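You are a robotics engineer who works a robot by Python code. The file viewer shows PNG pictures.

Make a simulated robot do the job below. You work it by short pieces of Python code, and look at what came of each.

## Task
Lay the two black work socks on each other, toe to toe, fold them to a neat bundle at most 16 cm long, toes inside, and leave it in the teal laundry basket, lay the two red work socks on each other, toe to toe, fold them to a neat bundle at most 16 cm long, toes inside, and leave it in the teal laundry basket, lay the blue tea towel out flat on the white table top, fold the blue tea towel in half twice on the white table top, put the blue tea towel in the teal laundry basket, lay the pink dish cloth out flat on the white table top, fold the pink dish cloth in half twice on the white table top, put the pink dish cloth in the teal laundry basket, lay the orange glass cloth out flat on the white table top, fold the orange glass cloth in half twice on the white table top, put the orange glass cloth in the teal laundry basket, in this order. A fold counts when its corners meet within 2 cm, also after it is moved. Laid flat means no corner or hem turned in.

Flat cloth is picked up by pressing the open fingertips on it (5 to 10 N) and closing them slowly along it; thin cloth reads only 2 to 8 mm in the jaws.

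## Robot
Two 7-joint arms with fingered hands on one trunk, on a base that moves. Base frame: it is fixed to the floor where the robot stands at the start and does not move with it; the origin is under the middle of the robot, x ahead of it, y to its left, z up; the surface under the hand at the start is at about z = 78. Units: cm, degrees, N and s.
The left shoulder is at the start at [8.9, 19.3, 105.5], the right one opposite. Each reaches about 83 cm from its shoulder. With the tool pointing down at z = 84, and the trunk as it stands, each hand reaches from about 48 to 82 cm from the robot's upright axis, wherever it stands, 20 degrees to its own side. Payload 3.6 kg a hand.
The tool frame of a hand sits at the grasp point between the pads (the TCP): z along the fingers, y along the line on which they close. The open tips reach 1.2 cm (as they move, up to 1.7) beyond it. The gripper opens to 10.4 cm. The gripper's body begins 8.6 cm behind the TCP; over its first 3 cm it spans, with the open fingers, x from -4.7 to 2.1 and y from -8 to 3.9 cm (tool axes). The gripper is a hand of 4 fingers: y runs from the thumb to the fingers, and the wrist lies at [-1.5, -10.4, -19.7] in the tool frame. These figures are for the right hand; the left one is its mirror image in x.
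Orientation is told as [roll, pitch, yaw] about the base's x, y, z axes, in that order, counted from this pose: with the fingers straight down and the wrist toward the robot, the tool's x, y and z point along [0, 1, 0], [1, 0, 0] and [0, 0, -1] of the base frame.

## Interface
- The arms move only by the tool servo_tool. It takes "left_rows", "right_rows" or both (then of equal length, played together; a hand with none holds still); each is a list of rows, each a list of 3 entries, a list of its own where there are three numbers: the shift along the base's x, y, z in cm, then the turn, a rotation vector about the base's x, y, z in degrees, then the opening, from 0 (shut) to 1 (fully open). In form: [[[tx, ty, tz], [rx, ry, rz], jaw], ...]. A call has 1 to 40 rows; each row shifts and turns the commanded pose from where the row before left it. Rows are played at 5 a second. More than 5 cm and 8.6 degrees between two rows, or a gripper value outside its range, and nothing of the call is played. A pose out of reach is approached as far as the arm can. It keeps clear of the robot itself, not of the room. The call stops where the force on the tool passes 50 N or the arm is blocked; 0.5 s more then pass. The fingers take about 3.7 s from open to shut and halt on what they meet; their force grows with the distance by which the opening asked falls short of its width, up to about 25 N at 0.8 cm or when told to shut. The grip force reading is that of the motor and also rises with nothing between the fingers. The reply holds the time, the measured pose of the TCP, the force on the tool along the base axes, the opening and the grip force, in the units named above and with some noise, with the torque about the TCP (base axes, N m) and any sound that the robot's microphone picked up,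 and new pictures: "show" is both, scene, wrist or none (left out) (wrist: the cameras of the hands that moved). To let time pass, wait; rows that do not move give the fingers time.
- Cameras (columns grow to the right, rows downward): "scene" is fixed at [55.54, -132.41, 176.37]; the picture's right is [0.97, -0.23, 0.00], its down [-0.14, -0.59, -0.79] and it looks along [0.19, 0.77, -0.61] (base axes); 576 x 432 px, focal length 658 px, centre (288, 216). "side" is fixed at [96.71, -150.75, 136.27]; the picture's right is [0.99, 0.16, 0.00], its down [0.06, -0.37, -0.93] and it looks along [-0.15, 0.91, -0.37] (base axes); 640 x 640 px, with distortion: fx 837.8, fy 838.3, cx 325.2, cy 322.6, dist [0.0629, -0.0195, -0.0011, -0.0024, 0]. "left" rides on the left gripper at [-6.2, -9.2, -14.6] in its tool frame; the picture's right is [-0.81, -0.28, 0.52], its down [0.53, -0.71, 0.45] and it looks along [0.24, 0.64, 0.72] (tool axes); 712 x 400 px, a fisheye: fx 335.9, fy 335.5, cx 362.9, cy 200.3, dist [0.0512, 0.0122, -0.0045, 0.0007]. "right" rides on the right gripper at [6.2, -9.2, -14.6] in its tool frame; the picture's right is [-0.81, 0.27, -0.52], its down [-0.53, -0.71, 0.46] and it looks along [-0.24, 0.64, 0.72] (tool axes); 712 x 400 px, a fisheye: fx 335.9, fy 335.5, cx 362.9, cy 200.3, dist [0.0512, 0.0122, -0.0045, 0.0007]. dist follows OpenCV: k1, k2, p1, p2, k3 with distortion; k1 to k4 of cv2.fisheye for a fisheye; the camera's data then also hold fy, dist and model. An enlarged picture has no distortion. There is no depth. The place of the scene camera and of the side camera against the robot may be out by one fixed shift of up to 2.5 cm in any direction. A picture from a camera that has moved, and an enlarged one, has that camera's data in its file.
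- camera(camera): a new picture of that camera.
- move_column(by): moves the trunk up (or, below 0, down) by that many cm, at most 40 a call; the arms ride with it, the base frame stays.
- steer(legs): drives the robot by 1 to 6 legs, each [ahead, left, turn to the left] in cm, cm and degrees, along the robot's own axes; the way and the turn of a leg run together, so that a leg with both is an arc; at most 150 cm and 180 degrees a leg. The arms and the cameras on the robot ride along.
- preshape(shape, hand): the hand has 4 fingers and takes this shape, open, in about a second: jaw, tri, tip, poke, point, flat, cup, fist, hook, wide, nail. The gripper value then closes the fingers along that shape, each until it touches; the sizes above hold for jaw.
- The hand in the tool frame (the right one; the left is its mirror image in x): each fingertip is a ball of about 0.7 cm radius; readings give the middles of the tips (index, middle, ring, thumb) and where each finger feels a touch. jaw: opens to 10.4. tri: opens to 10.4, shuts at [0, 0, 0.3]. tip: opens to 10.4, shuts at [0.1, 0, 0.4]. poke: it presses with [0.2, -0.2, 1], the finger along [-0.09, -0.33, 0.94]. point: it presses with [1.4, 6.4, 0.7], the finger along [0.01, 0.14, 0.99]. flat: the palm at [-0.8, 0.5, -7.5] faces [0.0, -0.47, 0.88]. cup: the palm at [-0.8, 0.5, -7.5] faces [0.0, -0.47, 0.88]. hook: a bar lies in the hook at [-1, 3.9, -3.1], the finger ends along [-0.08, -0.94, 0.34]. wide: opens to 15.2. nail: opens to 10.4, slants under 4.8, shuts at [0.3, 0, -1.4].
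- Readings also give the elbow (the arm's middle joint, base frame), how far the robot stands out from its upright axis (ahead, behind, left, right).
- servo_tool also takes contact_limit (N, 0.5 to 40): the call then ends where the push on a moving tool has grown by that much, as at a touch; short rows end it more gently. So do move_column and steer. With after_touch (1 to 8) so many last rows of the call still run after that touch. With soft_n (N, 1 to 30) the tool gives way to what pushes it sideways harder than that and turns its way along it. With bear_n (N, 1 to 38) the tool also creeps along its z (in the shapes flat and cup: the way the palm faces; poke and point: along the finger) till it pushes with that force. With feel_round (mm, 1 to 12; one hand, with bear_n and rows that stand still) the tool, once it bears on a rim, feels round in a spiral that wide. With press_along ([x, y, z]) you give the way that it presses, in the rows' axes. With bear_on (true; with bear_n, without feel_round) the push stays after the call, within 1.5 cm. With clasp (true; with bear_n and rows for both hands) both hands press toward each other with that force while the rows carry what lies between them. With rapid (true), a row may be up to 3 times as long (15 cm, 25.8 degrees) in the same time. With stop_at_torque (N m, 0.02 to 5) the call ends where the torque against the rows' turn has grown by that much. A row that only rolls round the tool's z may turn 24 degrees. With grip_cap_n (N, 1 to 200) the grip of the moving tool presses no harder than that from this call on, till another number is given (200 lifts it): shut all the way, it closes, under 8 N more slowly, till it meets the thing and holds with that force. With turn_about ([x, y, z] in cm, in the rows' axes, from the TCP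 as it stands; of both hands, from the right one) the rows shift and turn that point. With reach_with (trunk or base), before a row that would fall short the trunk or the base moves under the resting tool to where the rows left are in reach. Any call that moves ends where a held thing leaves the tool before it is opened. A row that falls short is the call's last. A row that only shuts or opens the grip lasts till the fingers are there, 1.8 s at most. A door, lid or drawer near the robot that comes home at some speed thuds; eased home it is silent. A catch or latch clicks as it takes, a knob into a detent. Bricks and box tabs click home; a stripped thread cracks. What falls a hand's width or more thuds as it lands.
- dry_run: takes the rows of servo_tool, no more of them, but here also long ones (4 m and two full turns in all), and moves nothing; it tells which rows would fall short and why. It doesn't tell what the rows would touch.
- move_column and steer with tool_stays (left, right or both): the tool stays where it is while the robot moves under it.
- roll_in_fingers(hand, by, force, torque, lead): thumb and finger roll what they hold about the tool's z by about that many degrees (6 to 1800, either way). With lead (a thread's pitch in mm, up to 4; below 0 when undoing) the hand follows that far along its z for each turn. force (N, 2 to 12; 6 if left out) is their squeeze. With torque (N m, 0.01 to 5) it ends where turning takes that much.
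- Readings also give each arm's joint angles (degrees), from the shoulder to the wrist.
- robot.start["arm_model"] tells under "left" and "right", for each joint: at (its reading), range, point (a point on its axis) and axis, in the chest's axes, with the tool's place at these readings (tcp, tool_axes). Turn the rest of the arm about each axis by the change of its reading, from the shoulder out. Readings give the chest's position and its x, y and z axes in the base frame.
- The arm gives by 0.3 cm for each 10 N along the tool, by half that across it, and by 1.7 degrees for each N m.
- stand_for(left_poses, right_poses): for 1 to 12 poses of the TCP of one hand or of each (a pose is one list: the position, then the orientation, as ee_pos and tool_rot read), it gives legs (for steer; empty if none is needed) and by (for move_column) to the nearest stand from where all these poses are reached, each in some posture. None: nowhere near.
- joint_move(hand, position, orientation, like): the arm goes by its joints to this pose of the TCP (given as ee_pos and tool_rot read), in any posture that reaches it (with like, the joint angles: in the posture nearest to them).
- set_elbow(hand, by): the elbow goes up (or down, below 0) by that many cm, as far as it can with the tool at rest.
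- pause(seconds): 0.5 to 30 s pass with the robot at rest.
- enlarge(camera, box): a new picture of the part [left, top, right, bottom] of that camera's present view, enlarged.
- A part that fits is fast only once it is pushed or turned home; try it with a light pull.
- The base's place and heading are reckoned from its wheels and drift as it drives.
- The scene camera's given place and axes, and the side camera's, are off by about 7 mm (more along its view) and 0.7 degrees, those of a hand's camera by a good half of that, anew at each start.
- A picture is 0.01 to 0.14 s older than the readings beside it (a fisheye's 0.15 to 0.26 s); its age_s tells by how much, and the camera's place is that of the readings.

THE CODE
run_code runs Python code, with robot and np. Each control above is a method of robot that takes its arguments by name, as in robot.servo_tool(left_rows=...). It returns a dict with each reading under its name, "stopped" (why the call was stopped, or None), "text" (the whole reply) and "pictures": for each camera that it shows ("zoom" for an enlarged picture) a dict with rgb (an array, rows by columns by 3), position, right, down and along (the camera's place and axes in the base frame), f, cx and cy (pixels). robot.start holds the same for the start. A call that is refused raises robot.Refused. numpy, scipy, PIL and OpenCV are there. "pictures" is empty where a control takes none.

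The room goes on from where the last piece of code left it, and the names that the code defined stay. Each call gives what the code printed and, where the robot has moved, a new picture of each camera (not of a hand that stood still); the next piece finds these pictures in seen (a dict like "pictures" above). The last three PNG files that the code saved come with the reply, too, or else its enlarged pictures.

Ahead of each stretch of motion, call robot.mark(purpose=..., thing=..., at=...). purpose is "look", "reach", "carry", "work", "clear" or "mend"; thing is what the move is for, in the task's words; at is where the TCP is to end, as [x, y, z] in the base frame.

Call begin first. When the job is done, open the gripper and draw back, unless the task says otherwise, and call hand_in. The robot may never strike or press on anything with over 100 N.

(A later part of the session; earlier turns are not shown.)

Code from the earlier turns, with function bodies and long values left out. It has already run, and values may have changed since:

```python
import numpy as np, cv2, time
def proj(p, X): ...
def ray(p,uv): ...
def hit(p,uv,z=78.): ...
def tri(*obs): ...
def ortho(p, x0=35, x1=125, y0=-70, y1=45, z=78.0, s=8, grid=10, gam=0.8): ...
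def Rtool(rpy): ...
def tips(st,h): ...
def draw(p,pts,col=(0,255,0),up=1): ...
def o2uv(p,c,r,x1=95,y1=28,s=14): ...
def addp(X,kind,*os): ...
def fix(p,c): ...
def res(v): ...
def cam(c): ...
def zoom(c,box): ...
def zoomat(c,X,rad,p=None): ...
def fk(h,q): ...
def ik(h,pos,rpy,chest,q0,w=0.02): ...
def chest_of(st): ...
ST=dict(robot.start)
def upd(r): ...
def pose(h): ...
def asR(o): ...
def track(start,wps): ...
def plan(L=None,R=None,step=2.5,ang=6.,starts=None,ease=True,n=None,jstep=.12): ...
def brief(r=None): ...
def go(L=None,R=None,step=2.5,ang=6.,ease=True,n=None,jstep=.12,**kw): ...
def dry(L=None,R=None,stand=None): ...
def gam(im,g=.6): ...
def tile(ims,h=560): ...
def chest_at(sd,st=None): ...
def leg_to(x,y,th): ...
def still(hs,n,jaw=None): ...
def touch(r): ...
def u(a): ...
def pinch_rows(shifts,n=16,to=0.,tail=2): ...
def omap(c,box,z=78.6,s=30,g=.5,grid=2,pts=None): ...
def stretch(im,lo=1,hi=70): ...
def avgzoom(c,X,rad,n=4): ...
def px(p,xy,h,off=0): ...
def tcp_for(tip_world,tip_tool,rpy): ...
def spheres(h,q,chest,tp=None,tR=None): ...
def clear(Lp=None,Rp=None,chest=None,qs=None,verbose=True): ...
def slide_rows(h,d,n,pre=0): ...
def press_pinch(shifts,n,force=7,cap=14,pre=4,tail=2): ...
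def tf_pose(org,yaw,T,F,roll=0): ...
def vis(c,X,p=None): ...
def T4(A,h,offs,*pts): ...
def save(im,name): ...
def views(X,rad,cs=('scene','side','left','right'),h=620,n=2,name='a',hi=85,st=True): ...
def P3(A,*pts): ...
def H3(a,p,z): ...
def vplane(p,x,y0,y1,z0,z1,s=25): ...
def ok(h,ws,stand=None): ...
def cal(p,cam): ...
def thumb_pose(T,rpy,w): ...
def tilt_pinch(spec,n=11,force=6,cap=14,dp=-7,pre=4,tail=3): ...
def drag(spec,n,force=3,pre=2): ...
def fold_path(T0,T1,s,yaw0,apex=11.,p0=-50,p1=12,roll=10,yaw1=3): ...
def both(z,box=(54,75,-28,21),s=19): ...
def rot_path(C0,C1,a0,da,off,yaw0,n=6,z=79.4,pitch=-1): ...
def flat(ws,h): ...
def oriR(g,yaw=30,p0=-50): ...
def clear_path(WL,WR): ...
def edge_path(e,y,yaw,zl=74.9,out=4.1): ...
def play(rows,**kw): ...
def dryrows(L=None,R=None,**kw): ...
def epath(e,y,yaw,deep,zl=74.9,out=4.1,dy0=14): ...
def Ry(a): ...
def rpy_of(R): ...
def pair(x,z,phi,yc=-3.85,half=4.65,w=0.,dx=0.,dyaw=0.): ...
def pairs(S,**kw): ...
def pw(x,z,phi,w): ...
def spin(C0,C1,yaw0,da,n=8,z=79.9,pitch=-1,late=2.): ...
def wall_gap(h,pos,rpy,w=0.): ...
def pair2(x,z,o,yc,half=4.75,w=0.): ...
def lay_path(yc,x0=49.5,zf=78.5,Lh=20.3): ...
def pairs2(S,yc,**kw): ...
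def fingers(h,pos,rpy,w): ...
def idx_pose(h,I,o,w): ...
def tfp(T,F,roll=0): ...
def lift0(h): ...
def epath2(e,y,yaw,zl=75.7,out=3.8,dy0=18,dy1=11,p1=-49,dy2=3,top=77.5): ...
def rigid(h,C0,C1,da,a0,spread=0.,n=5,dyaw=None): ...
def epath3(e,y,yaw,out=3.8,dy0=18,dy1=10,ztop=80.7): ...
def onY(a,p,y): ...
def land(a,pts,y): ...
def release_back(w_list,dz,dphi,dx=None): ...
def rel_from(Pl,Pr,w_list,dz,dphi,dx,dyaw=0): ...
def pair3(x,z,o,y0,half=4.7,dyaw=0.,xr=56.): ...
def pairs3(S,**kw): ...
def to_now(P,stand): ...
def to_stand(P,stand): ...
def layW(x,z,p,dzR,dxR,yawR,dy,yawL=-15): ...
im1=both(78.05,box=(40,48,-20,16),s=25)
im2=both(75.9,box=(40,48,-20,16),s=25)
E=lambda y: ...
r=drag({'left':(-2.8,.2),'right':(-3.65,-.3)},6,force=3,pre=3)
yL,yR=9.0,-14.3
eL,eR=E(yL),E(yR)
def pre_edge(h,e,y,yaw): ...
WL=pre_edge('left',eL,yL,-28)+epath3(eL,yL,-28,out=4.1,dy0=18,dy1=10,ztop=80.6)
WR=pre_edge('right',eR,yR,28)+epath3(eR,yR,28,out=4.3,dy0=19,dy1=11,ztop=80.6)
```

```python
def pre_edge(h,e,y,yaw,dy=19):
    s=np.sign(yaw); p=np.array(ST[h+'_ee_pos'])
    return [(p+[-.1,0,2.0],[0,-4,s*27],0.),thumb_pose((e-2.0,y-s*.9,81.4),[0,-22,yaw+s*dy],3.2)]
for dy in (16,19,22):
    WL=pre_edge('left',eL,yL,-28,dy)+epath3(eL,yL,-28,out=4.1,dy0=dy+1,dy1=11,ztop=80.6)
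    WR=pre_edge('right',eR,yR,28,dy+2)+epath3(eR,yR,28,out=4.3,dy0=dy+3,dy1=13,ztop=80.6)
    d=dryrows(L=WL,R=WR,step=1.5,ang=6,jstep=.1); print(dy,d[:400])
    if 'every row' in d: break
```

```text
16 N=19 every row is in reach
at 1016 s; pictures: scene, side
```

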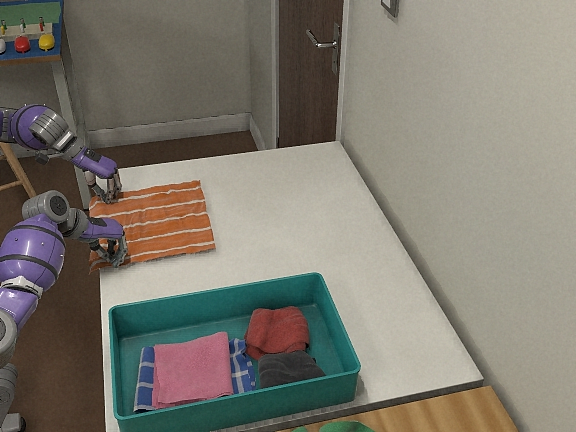

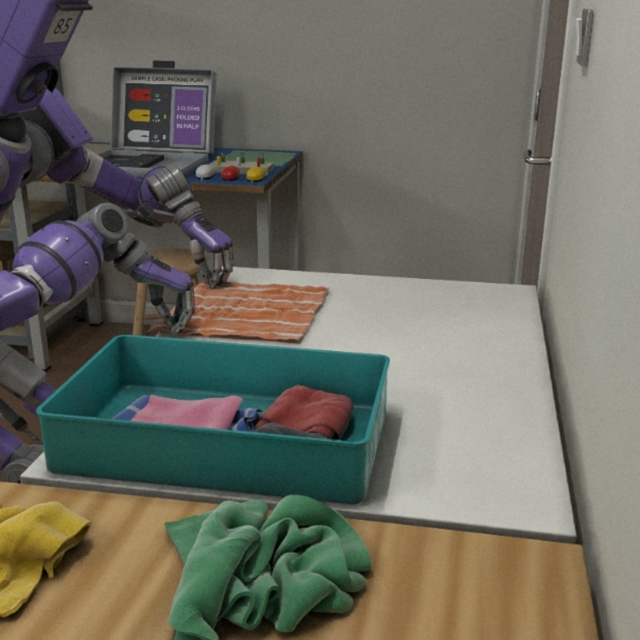

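```python
robot.mark(purpose='reach',thing='orange glass cloth',at=[44,-2.7,78.6])
d=dryrows(L=WL[:6],R=WR[:6],step=1.5,ang=6,jstep=.055); print(d)
if 'every row' in d:
    r=go(L=WL[:6],R=WR[:6],step=1.5,ang=6,jstep=.055); touch(r)
    B=views([43.5,-14.5,77],5.5,name='b',cs=('scene','side','right','left'),st=False)
    C=views([44,9,77],5.5,name='c',cs=('scene','right','left'),st=False)
```

```text
N=18 every row is in reach
t=1020.5 stopped=None
 L pos[47.12, 7.87, 77.34] rot[0.1, -51.7, -28.0] F[0.0, 0.3, -0.1] w=7.07 gf=0.0 elbow[3.1, 33.4, 80.3]
 R pos[46.33, -13.2, 77.39] rot[-0.1, -52.0, 28.3] F[-2.9, -1.8, 1.7] w=7.09 gf=0.1 elbow[3.2, -40.4, 80.8]
   left_fingertips: [[-0.56, 4.19, 0.41], [1.07, 4.16, 0.36], [2.76, 4.21, 0.02], [0.03, -4.27, 0.38]]
   right_fingertips: [[0.65, 4.2, 0.42], [-1.06, 4.21, 0.44], [-2.77, 4.35, 0.06], [0.01, -4.26, 0.29]]
at 1021 s; pictures: scene, right, left, side, b.png, c.png
```

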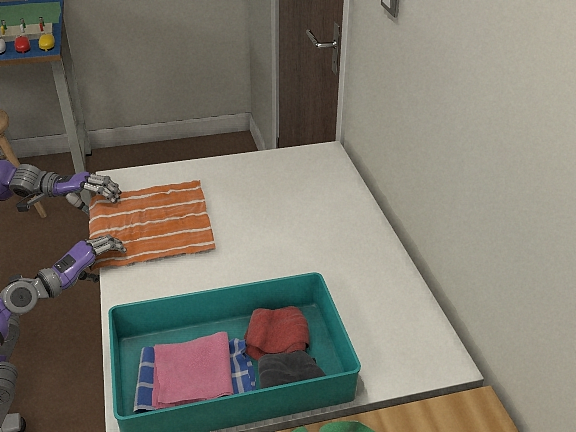

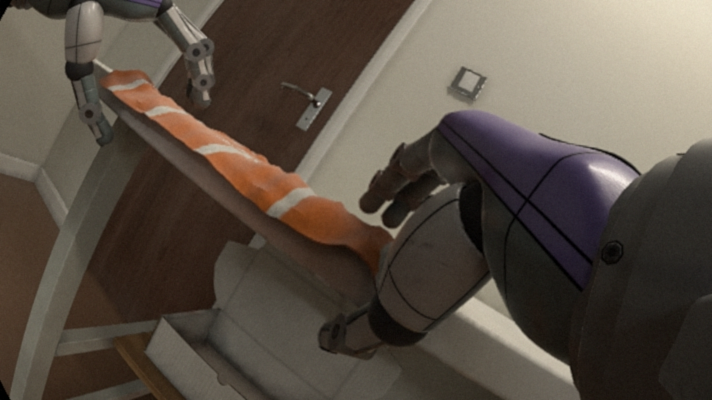

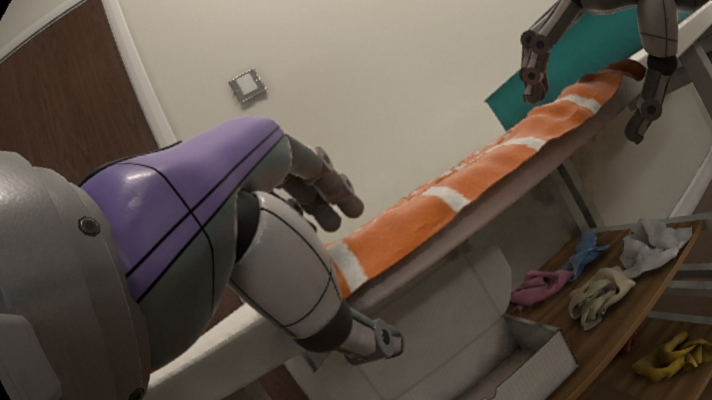

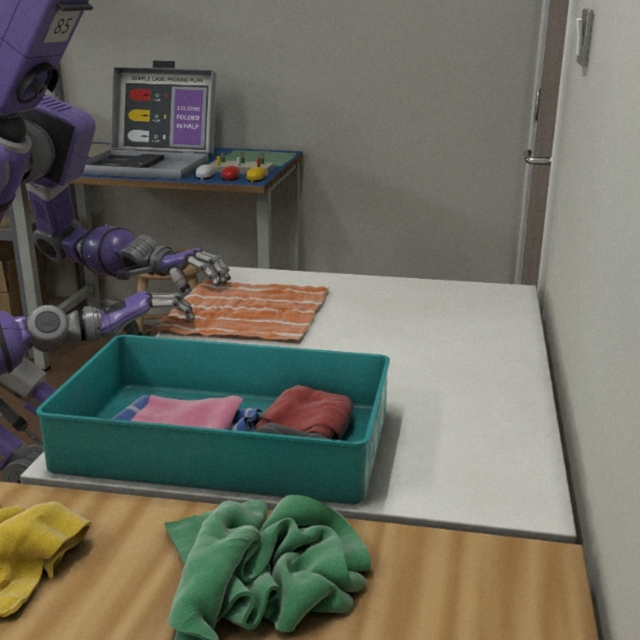

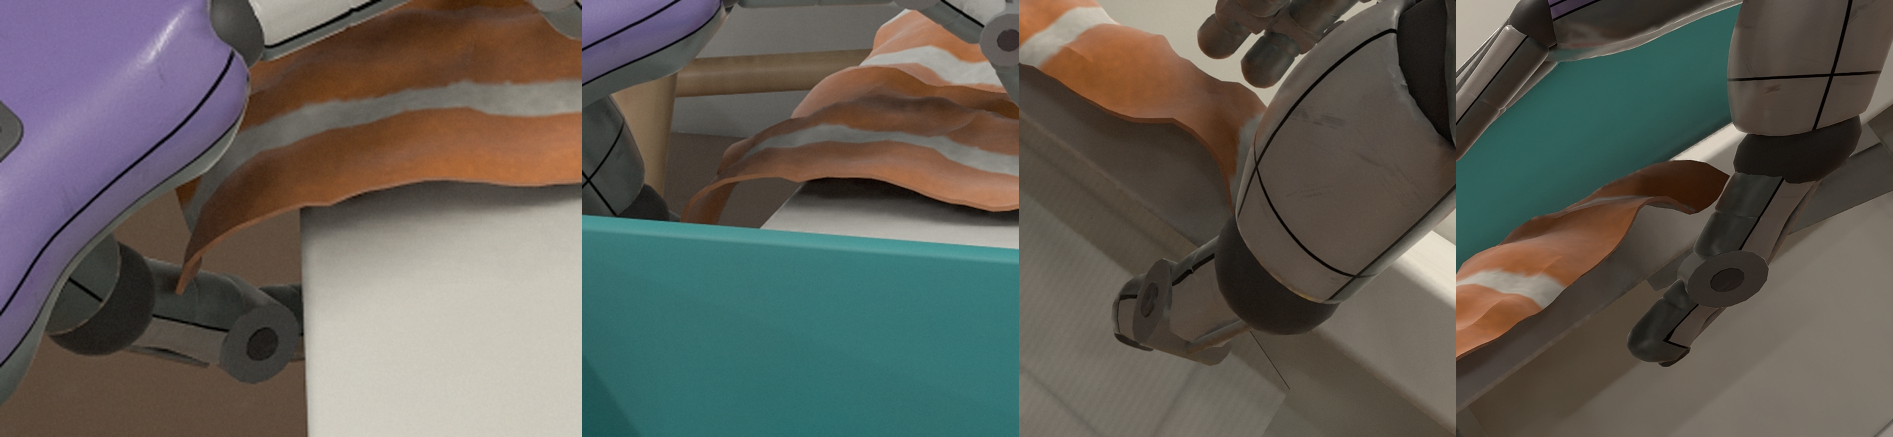

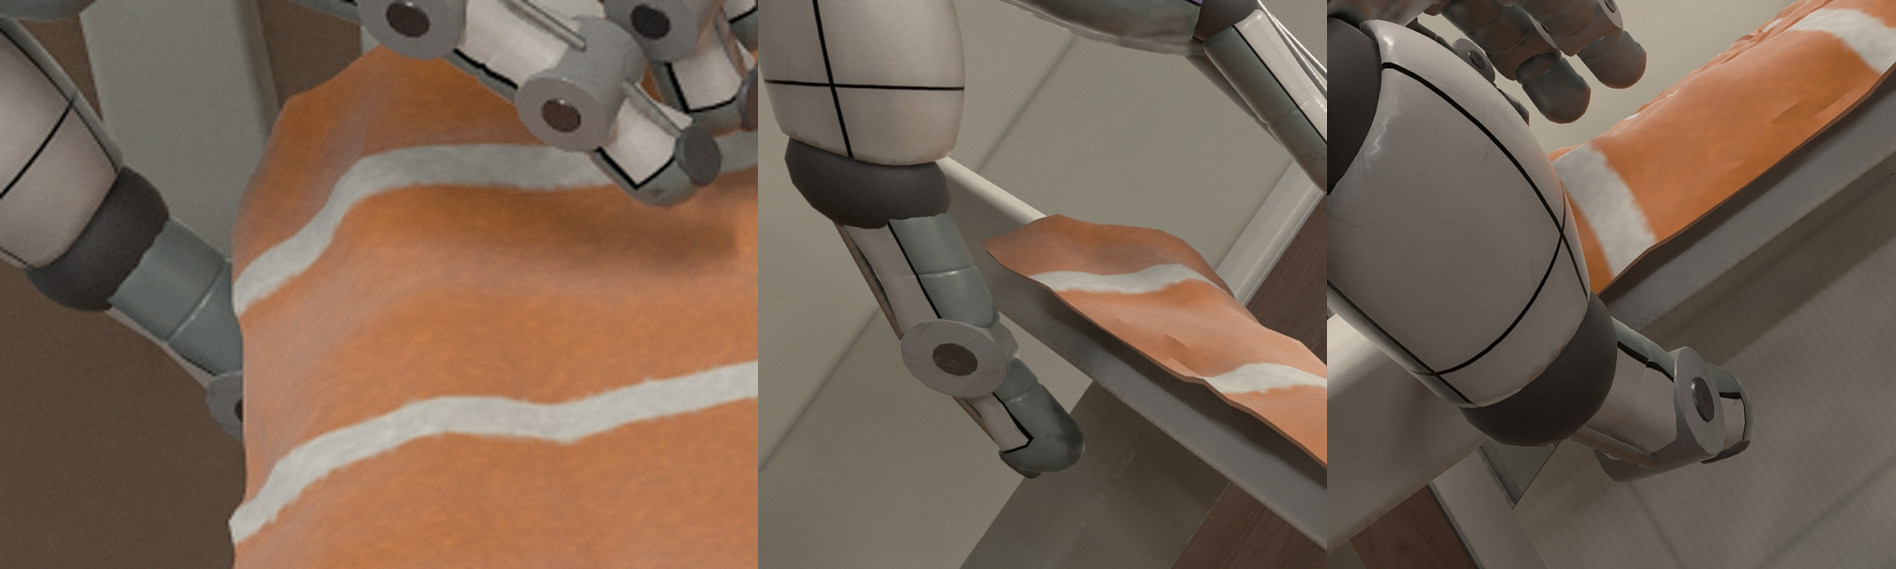

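```python
r=go(L=WL[6:],R=WR[6:],step=.8,ang=6,jstep=.055,ease=False); touch(r)
B=views([43.5,-14.5,78],5,name='b',cs=('scene','side','right','left'),st=False)
C=views([44,9,78],5,name='c',cs=('scene','right','left'),st=False)
```

```text
t=1022.2 stopped=None
 L pos[45.04, 8.22, 79.77] rot[0.1, -51.7, -27.9] F[0.2, 0.2, -0.4] w=4.12 gf=0.1 elbow[1.3, 34.2, 81.4]
 R pos[44.36, -13.55, 79.79] rot[-0.1, -52.0, 28.3] F[-2.9, -1.5, 1.8] w=4.28 gf=0.0 elbow[2.0, -41.8, 82.3]
   left_fingertips: [[-0.64, 2.82, 0.5], [1.05, 2.91, 0.44], [2.84, 2.88, 0.12], [0.03, -3.0, 0.26]]
   right_fingertips: [[0.66, 3.01, 0.37], [-1.14, 2.76, 0.44], [-2.81, 2.63, 0.15], [0.02, -3.03, 0.27]]
at 1023 s; pictures: scene, right, left, side, b.png, c.png
```

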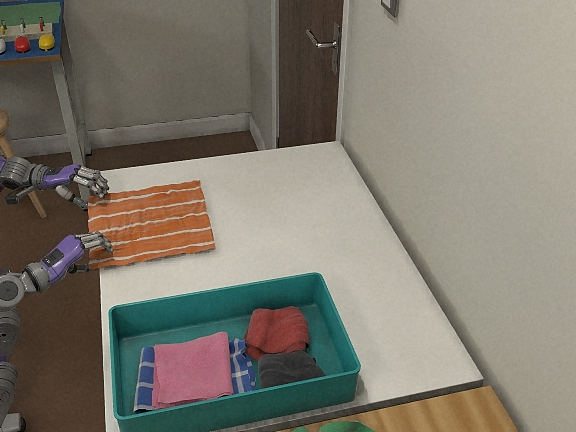

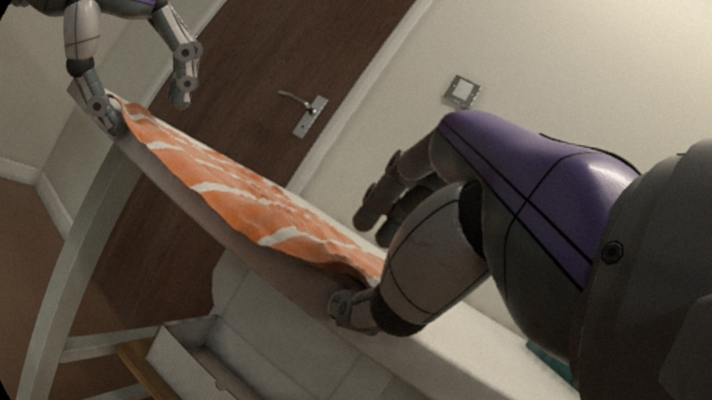

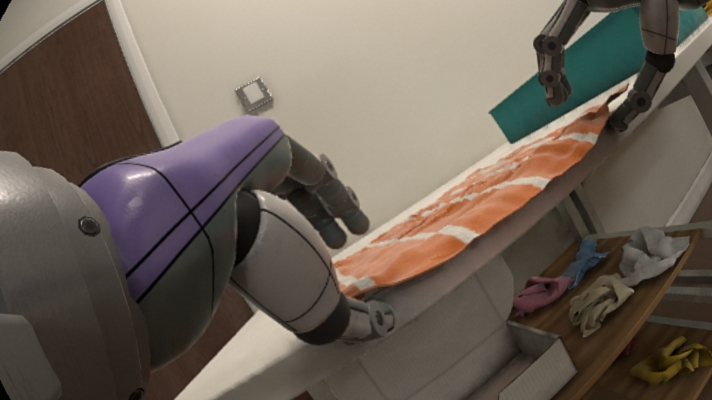

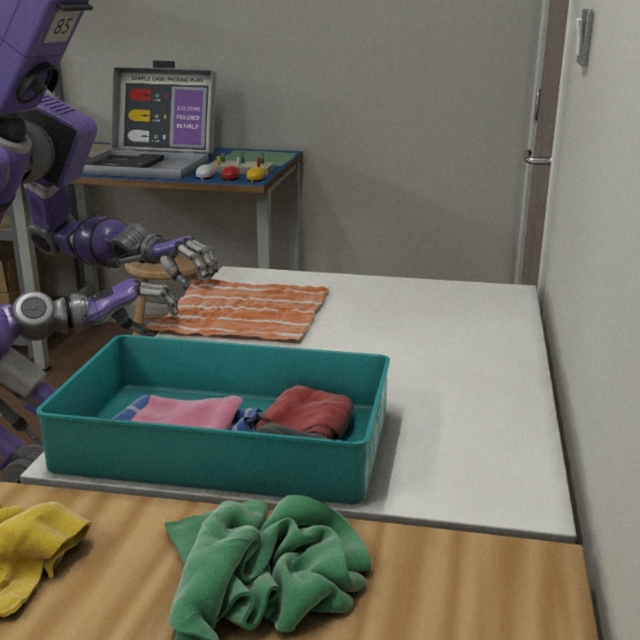

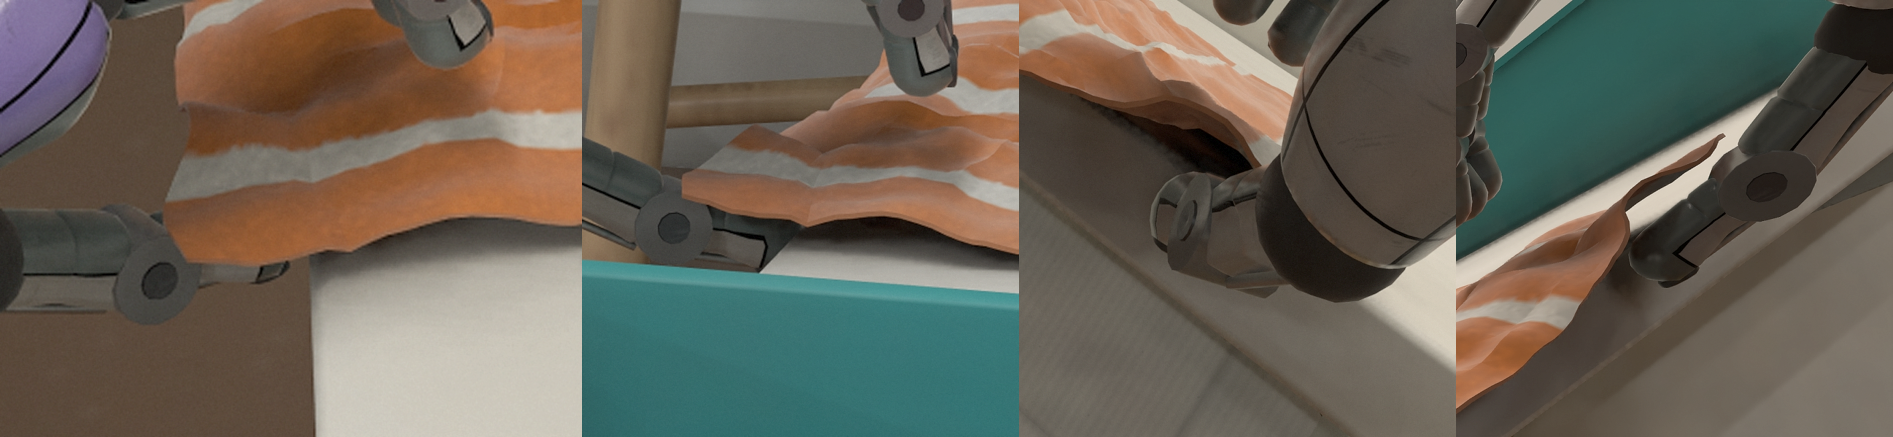

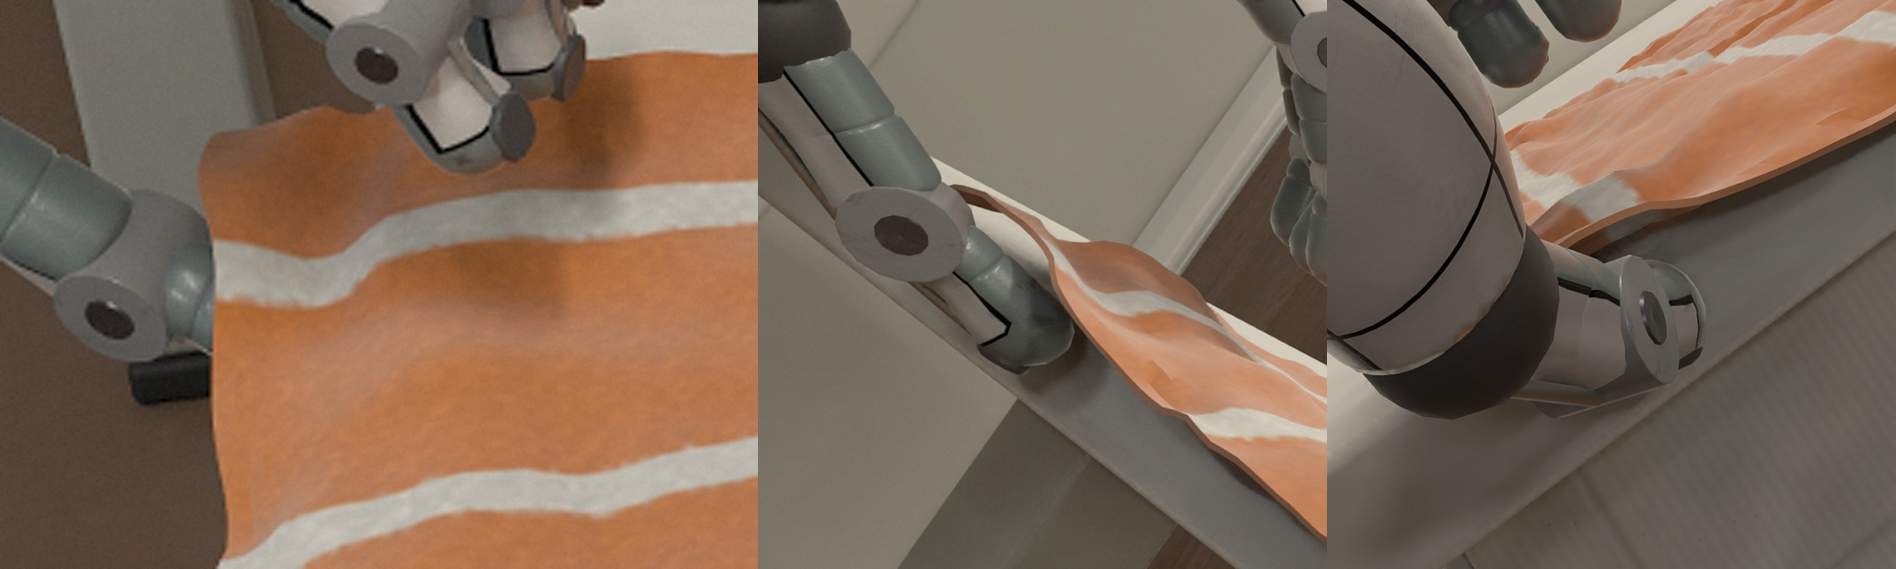

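```python
CL=[thumb_pose((eL-1,yL,78.1),[0,-51,-28],2.2),thumb_pose((eL-.9,yL,78.6),[0,-50,-28],0.)]
CR=[thumb_pose((eR-1,yR,78.1),[0,-51,28],2.2),thumb_pose((eR-.95,yR,78.6),[0,-50,28],0.)]
rows=plan(L=CL,R=CR,jstep=.05,ease=False)
for h in rows: rows[h]+=[[[0,0,0],[0,0,0],0.]]*3
print(robot.dry_run(**rows)['text'][:200])
r=play(rows,grip_cap_n=11); brief(); touch(r)
B=views([43.5,-14.5,79],4.5,name='b',cs=('scene','side','right','left'),st=False)
C=views([44,9,79],4.5,name='c',cs=('scene','right','left'),st=False)
A=views([70,-2,78.5],17,name='a',cs=('scene','side'),h=800,st=False)
```

```text
every row is in reach
left fingertips at the last pose, as now bent (base frame): [[45.8, 7.4, 81.3], [46.6, 8.9, 81.3], [47.2, 10.5, 81.5], [42.7, 9.7, 76.9]]
right fingertips at the last pose, as no
t=1025.4 stopped=None
 L pos[44.16, 8.91, 79.38] rot[-0.5, -50.3, -27.5] F[0.3, 0.2, 0.0] w=0.0 gf=11.1 elbow[0.5, 34.9, 82.2]
 R pos[43.29, -14.13, 79.33] rot[-0.3, -49.9, 28.0] F[-2.8, -1.6, 1.9] w=0.0 gf=11.2 elbow[1.1, -42.4, 83.2]
   left_fingertips: [[-0.56, 0.35, 0.56], [1.08, 0.33, 0.46], [2.86, 0.02, 0.0], [0.07, -0.87, 0.41]]
   right_fingertips: [[0.7, 0.4, 0.42], [-1.12, 0.29, 0.41], [-2.78, -0.09, 0.11], [-0.21, -0.68, 0.43]]
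at 1026 s; pictures: scene, right, left, side, b.png, c.png, a.png
```

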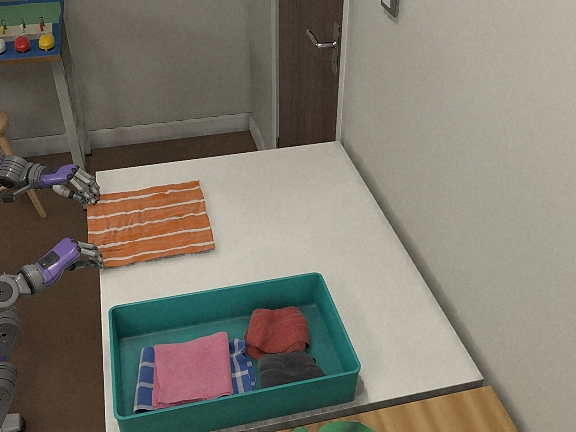

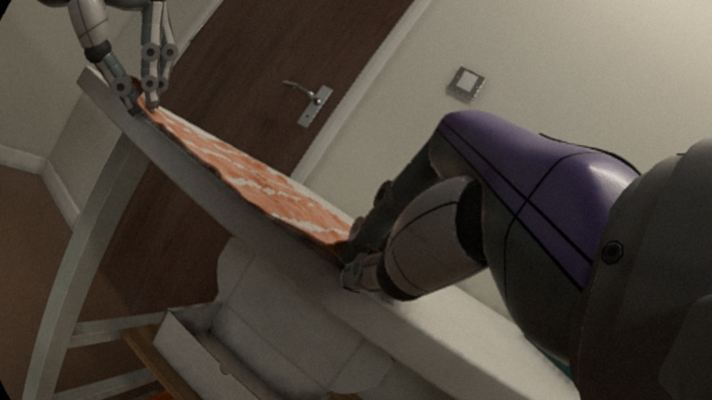

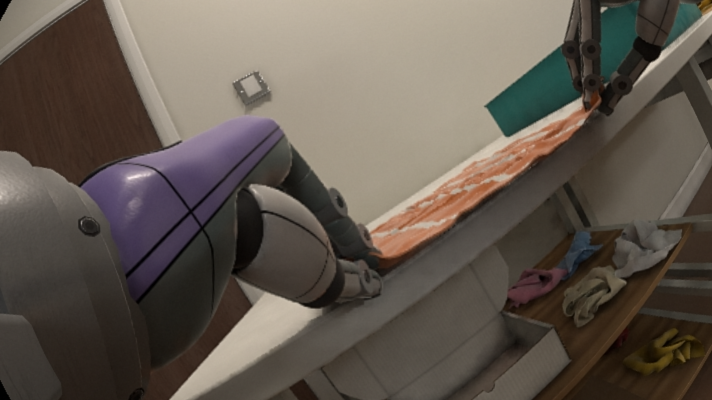

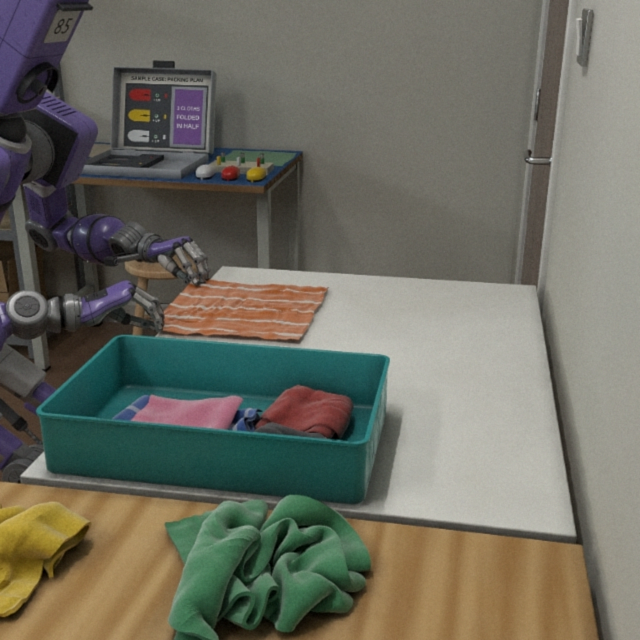

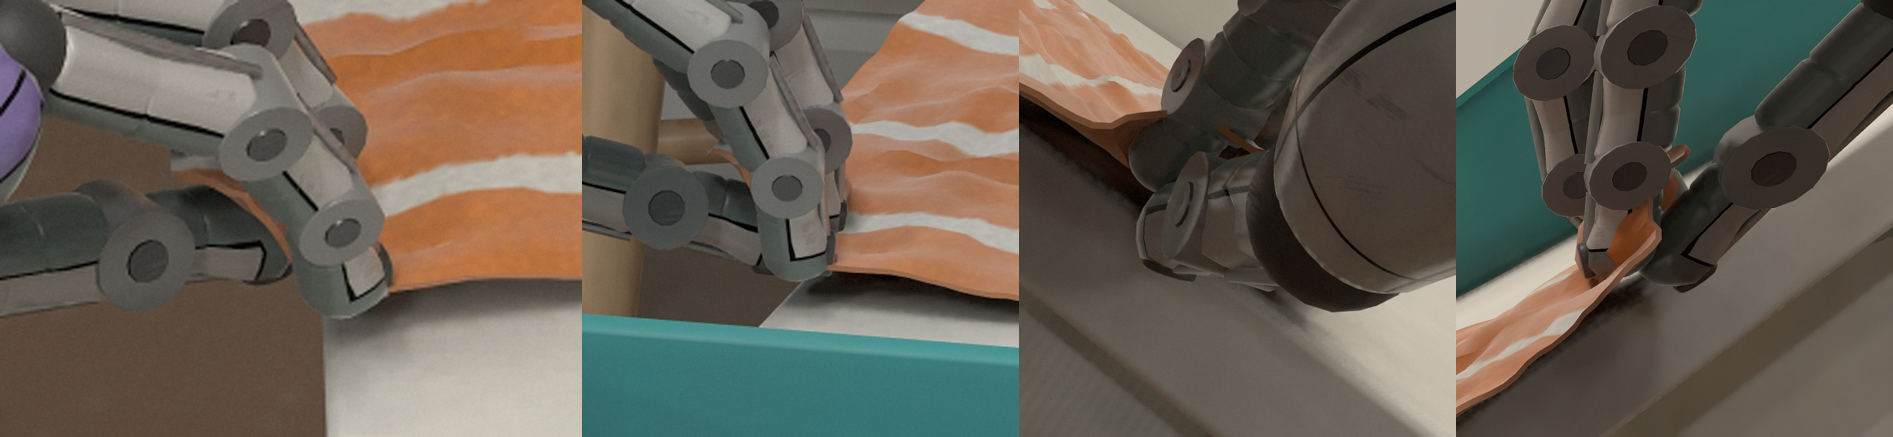

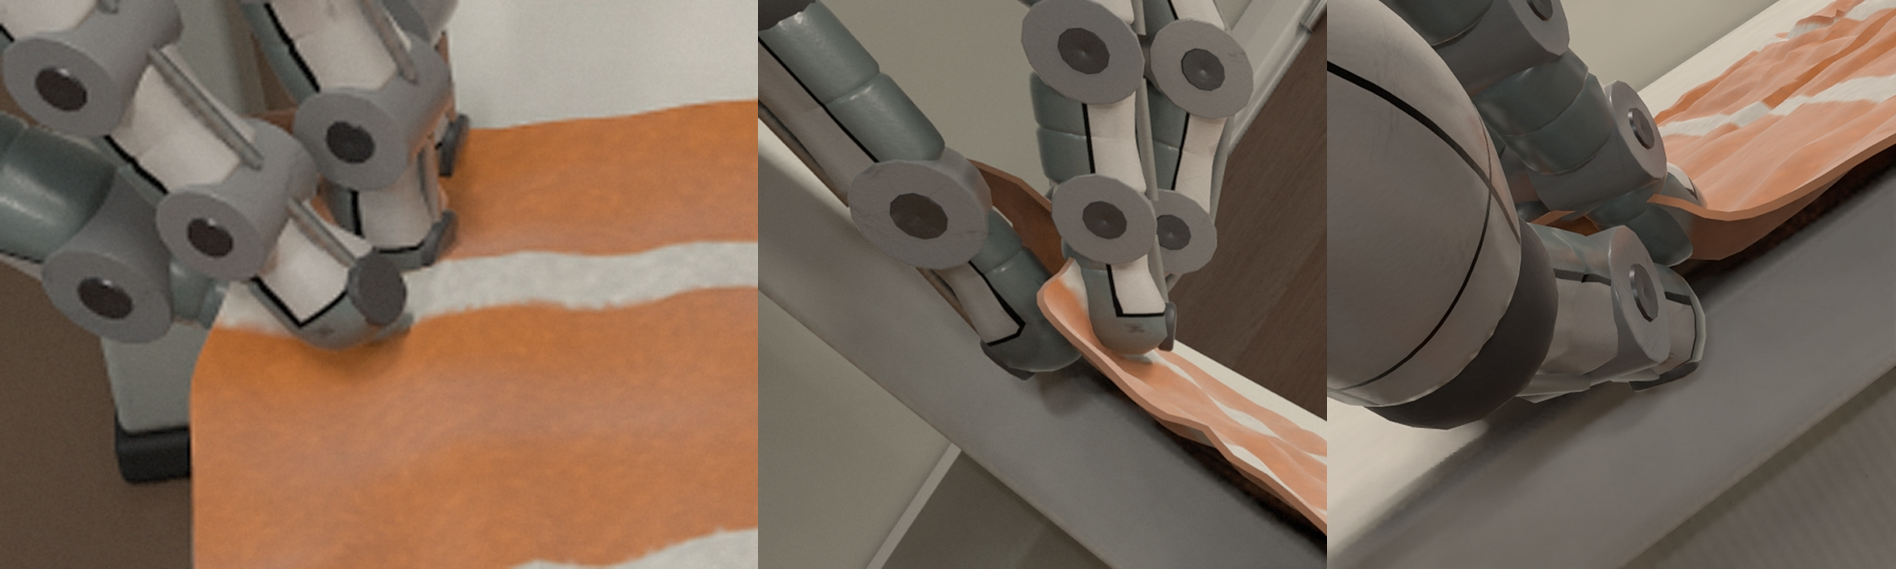

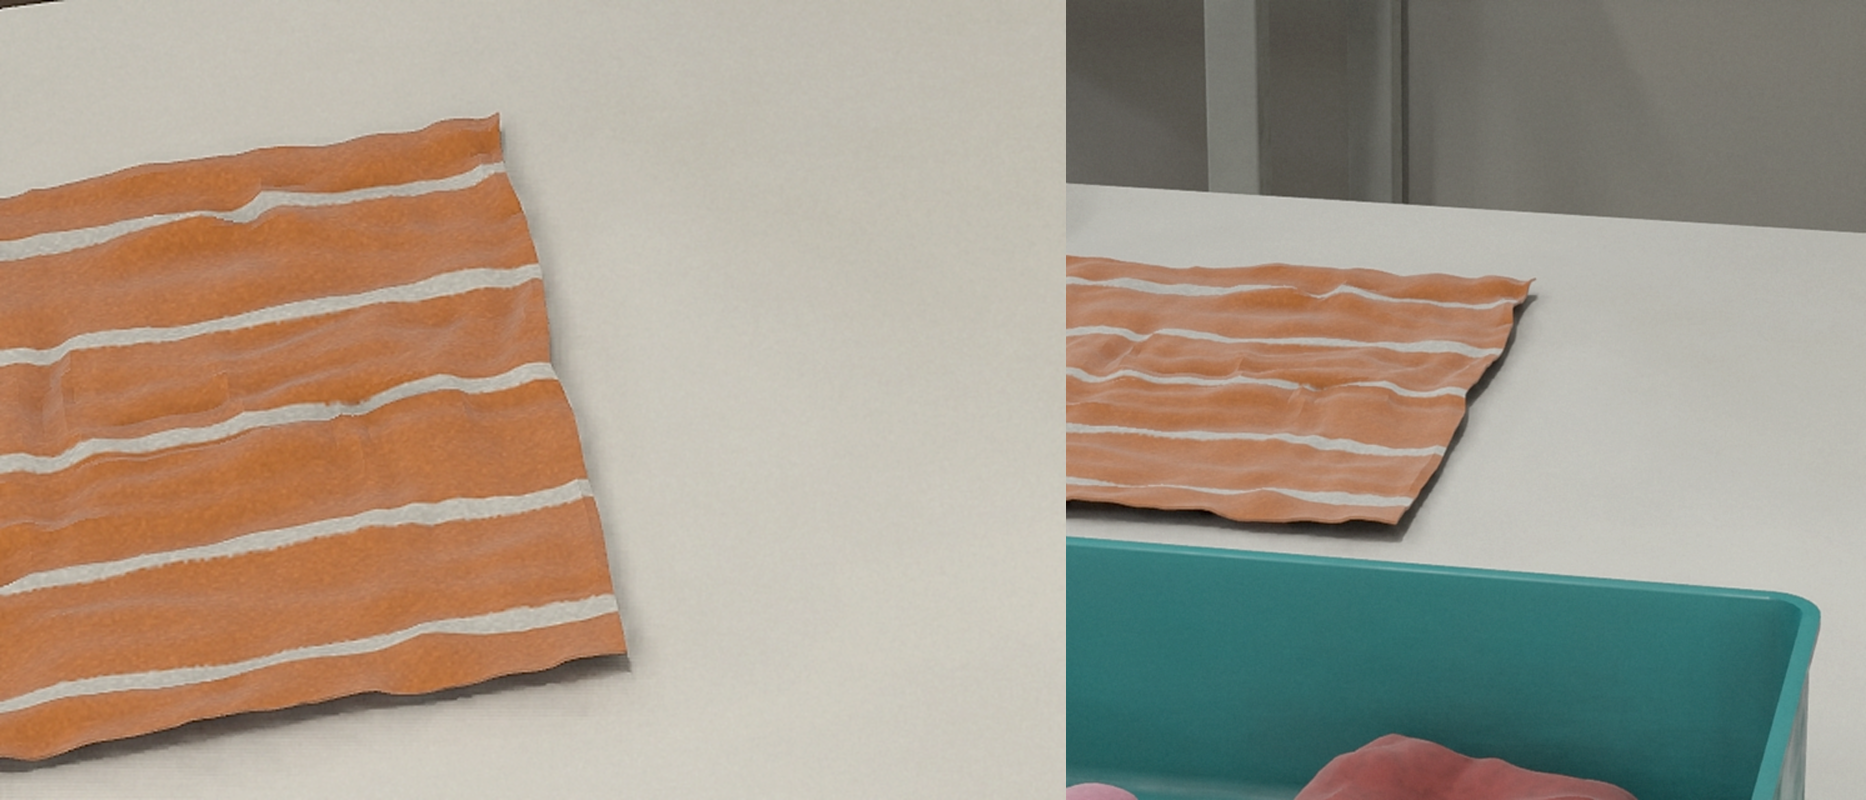

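```python
print('D',P3(A,(499,113),(1535,279)),'B',P3(A,(627,654),(1399,523)))
print('stripes',P3(A,(503,167),(1518,303)),P3(A,(552,370),(1466,392)),P3(A,(616,603),(1410,502)))
FL=fold_path((eL-.9,yL,78.7),(69.0,9.2,80.5),-1,-28,apex=9.5,p1=24)
FR=fold_path((eR-.95,yR,78.7),(68.1,-14.5,80.5),1,28,apex=9.5,p1=24)
for a,b in zip(FL,FR): print(np.round(a[0],1),np.round(a[1]),np.round(b[0],1),np.round(b[1]))
print(dryrows(L=FL,R=FR,step=1.8,ang=5)); clear_path(FL,FR)
```

```text
D (array([70.8 , 12.63, 78.69]), [0.01, 0.01]) B (array([ 70.22, -16.28,  78.72]), [0.06, 0.06])
stripes (array([70.49,  9.69, 78.54]), [0.02, 0.02]) (array([70.27, -2.05, 78.73]), [0.03, 0.03]) (array([ 70.25, -13.9 ,  78.67]), [0.02, 0.02])
[46.7  8.9 82.2] [ -1. -44. -27.] [ 45.8 -14.2  82.2] [  1. -44.  27.]
[51.6  8.9 86.1] [ -2. -32. -25.] [ 50.8 -14.2  86.1] [  2. -32.  25.]
[57.6  8.9 88.2] [ -5. -13. -19.] [ 56.7 -14.2  88.2] [  5. -13.  19.]
[63.5  9.  86.3] [ -8.   6. -12.] [ 62.6 -14.3  86.3] [ 8.  6. 12.]
[67.8  9.2 82.5] [-9. 19. -6.] [ 66.9 -14.5  82.5] [ 9. 19.  6.]
[69.8  9.2 80.4] [-10.  24.  -3.] [ 68.9 -14.5  80.4] [10. 24.  3.]
N=20 every row is in reach
(17.9, 'fingers', 'fingers') (17.5, 'fingers', 'fingers') (16.2, 'cam', 'cam') (12.2, 'cam', 'cam') (11.3, 'cam', 'cam') (10.9, 'cam', 'cam')
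at 1026 s; pictures: scene, side
```

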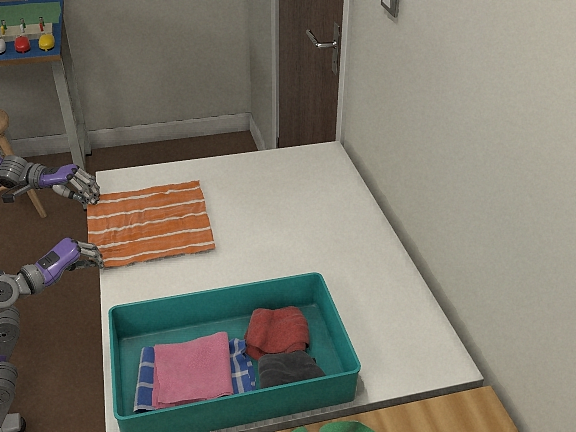

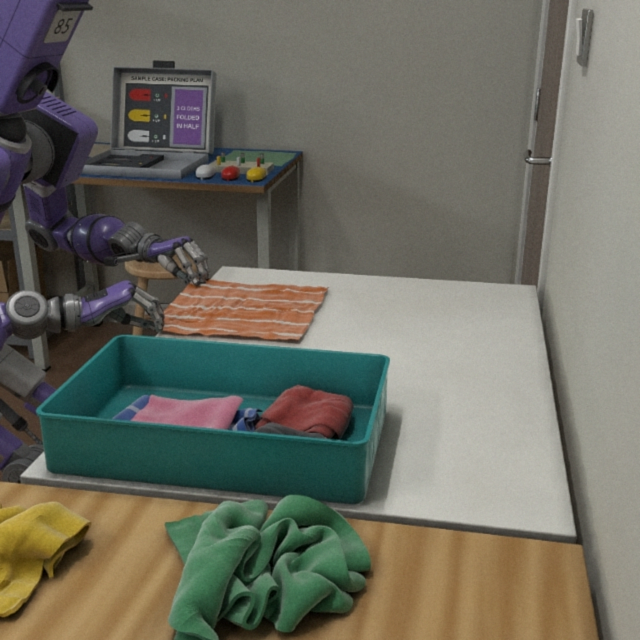

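```python
robot.mark(purpose='work',thing='orange glass cloth',at=[69.3,-2.7,80.4])
r=go(L=FL[:5],R=FR[:5],step=1.7,ang=5); touch(r)
A=views([62,-2,80],19,name='a',cs=('scene','side'),h=800,st=False)
B=views([69.5,-14.5,80],5.5,name='b',cs=('scene','side','right','left'),st=False)
C=views([70,9.5,80],5.5,name='c',cs=('scene','side','right','left'),st=False)
```

```text
t=1029.8 stopped=None
 L pos[67.76, 9.09, 82.45] rot[-9.7, 18.8, -6.3] F[-0.3, -2.2, -0.2] w=0.0 gf=10.9 elbow[38.7, 23.7, 95.1]
 R pos[66.85, -14.43, 82.52] rot[9.6, 19.0, 5.5] F[0.1, 2.0, -0.9] w=0.0 gf=10.7 elbow[38.4, -30.8, 95.8]
   left_fingertips: [[-0.78, 0.31, 0.45], [0.9, 0.21, 0.46], [2.86, 0.02, 0.0], [-0.09, -0.75, 0.38]]
   right_fingertips: [[0.89, 0.52, 0.54], [-1.12, 0.29, 0.41], [-2.78, -0.09, 0.11], [-0.03, -0.66, 0.34]]
at 1030 s; pictures: scene, right, left, side, a.png, b.png, c.png
```

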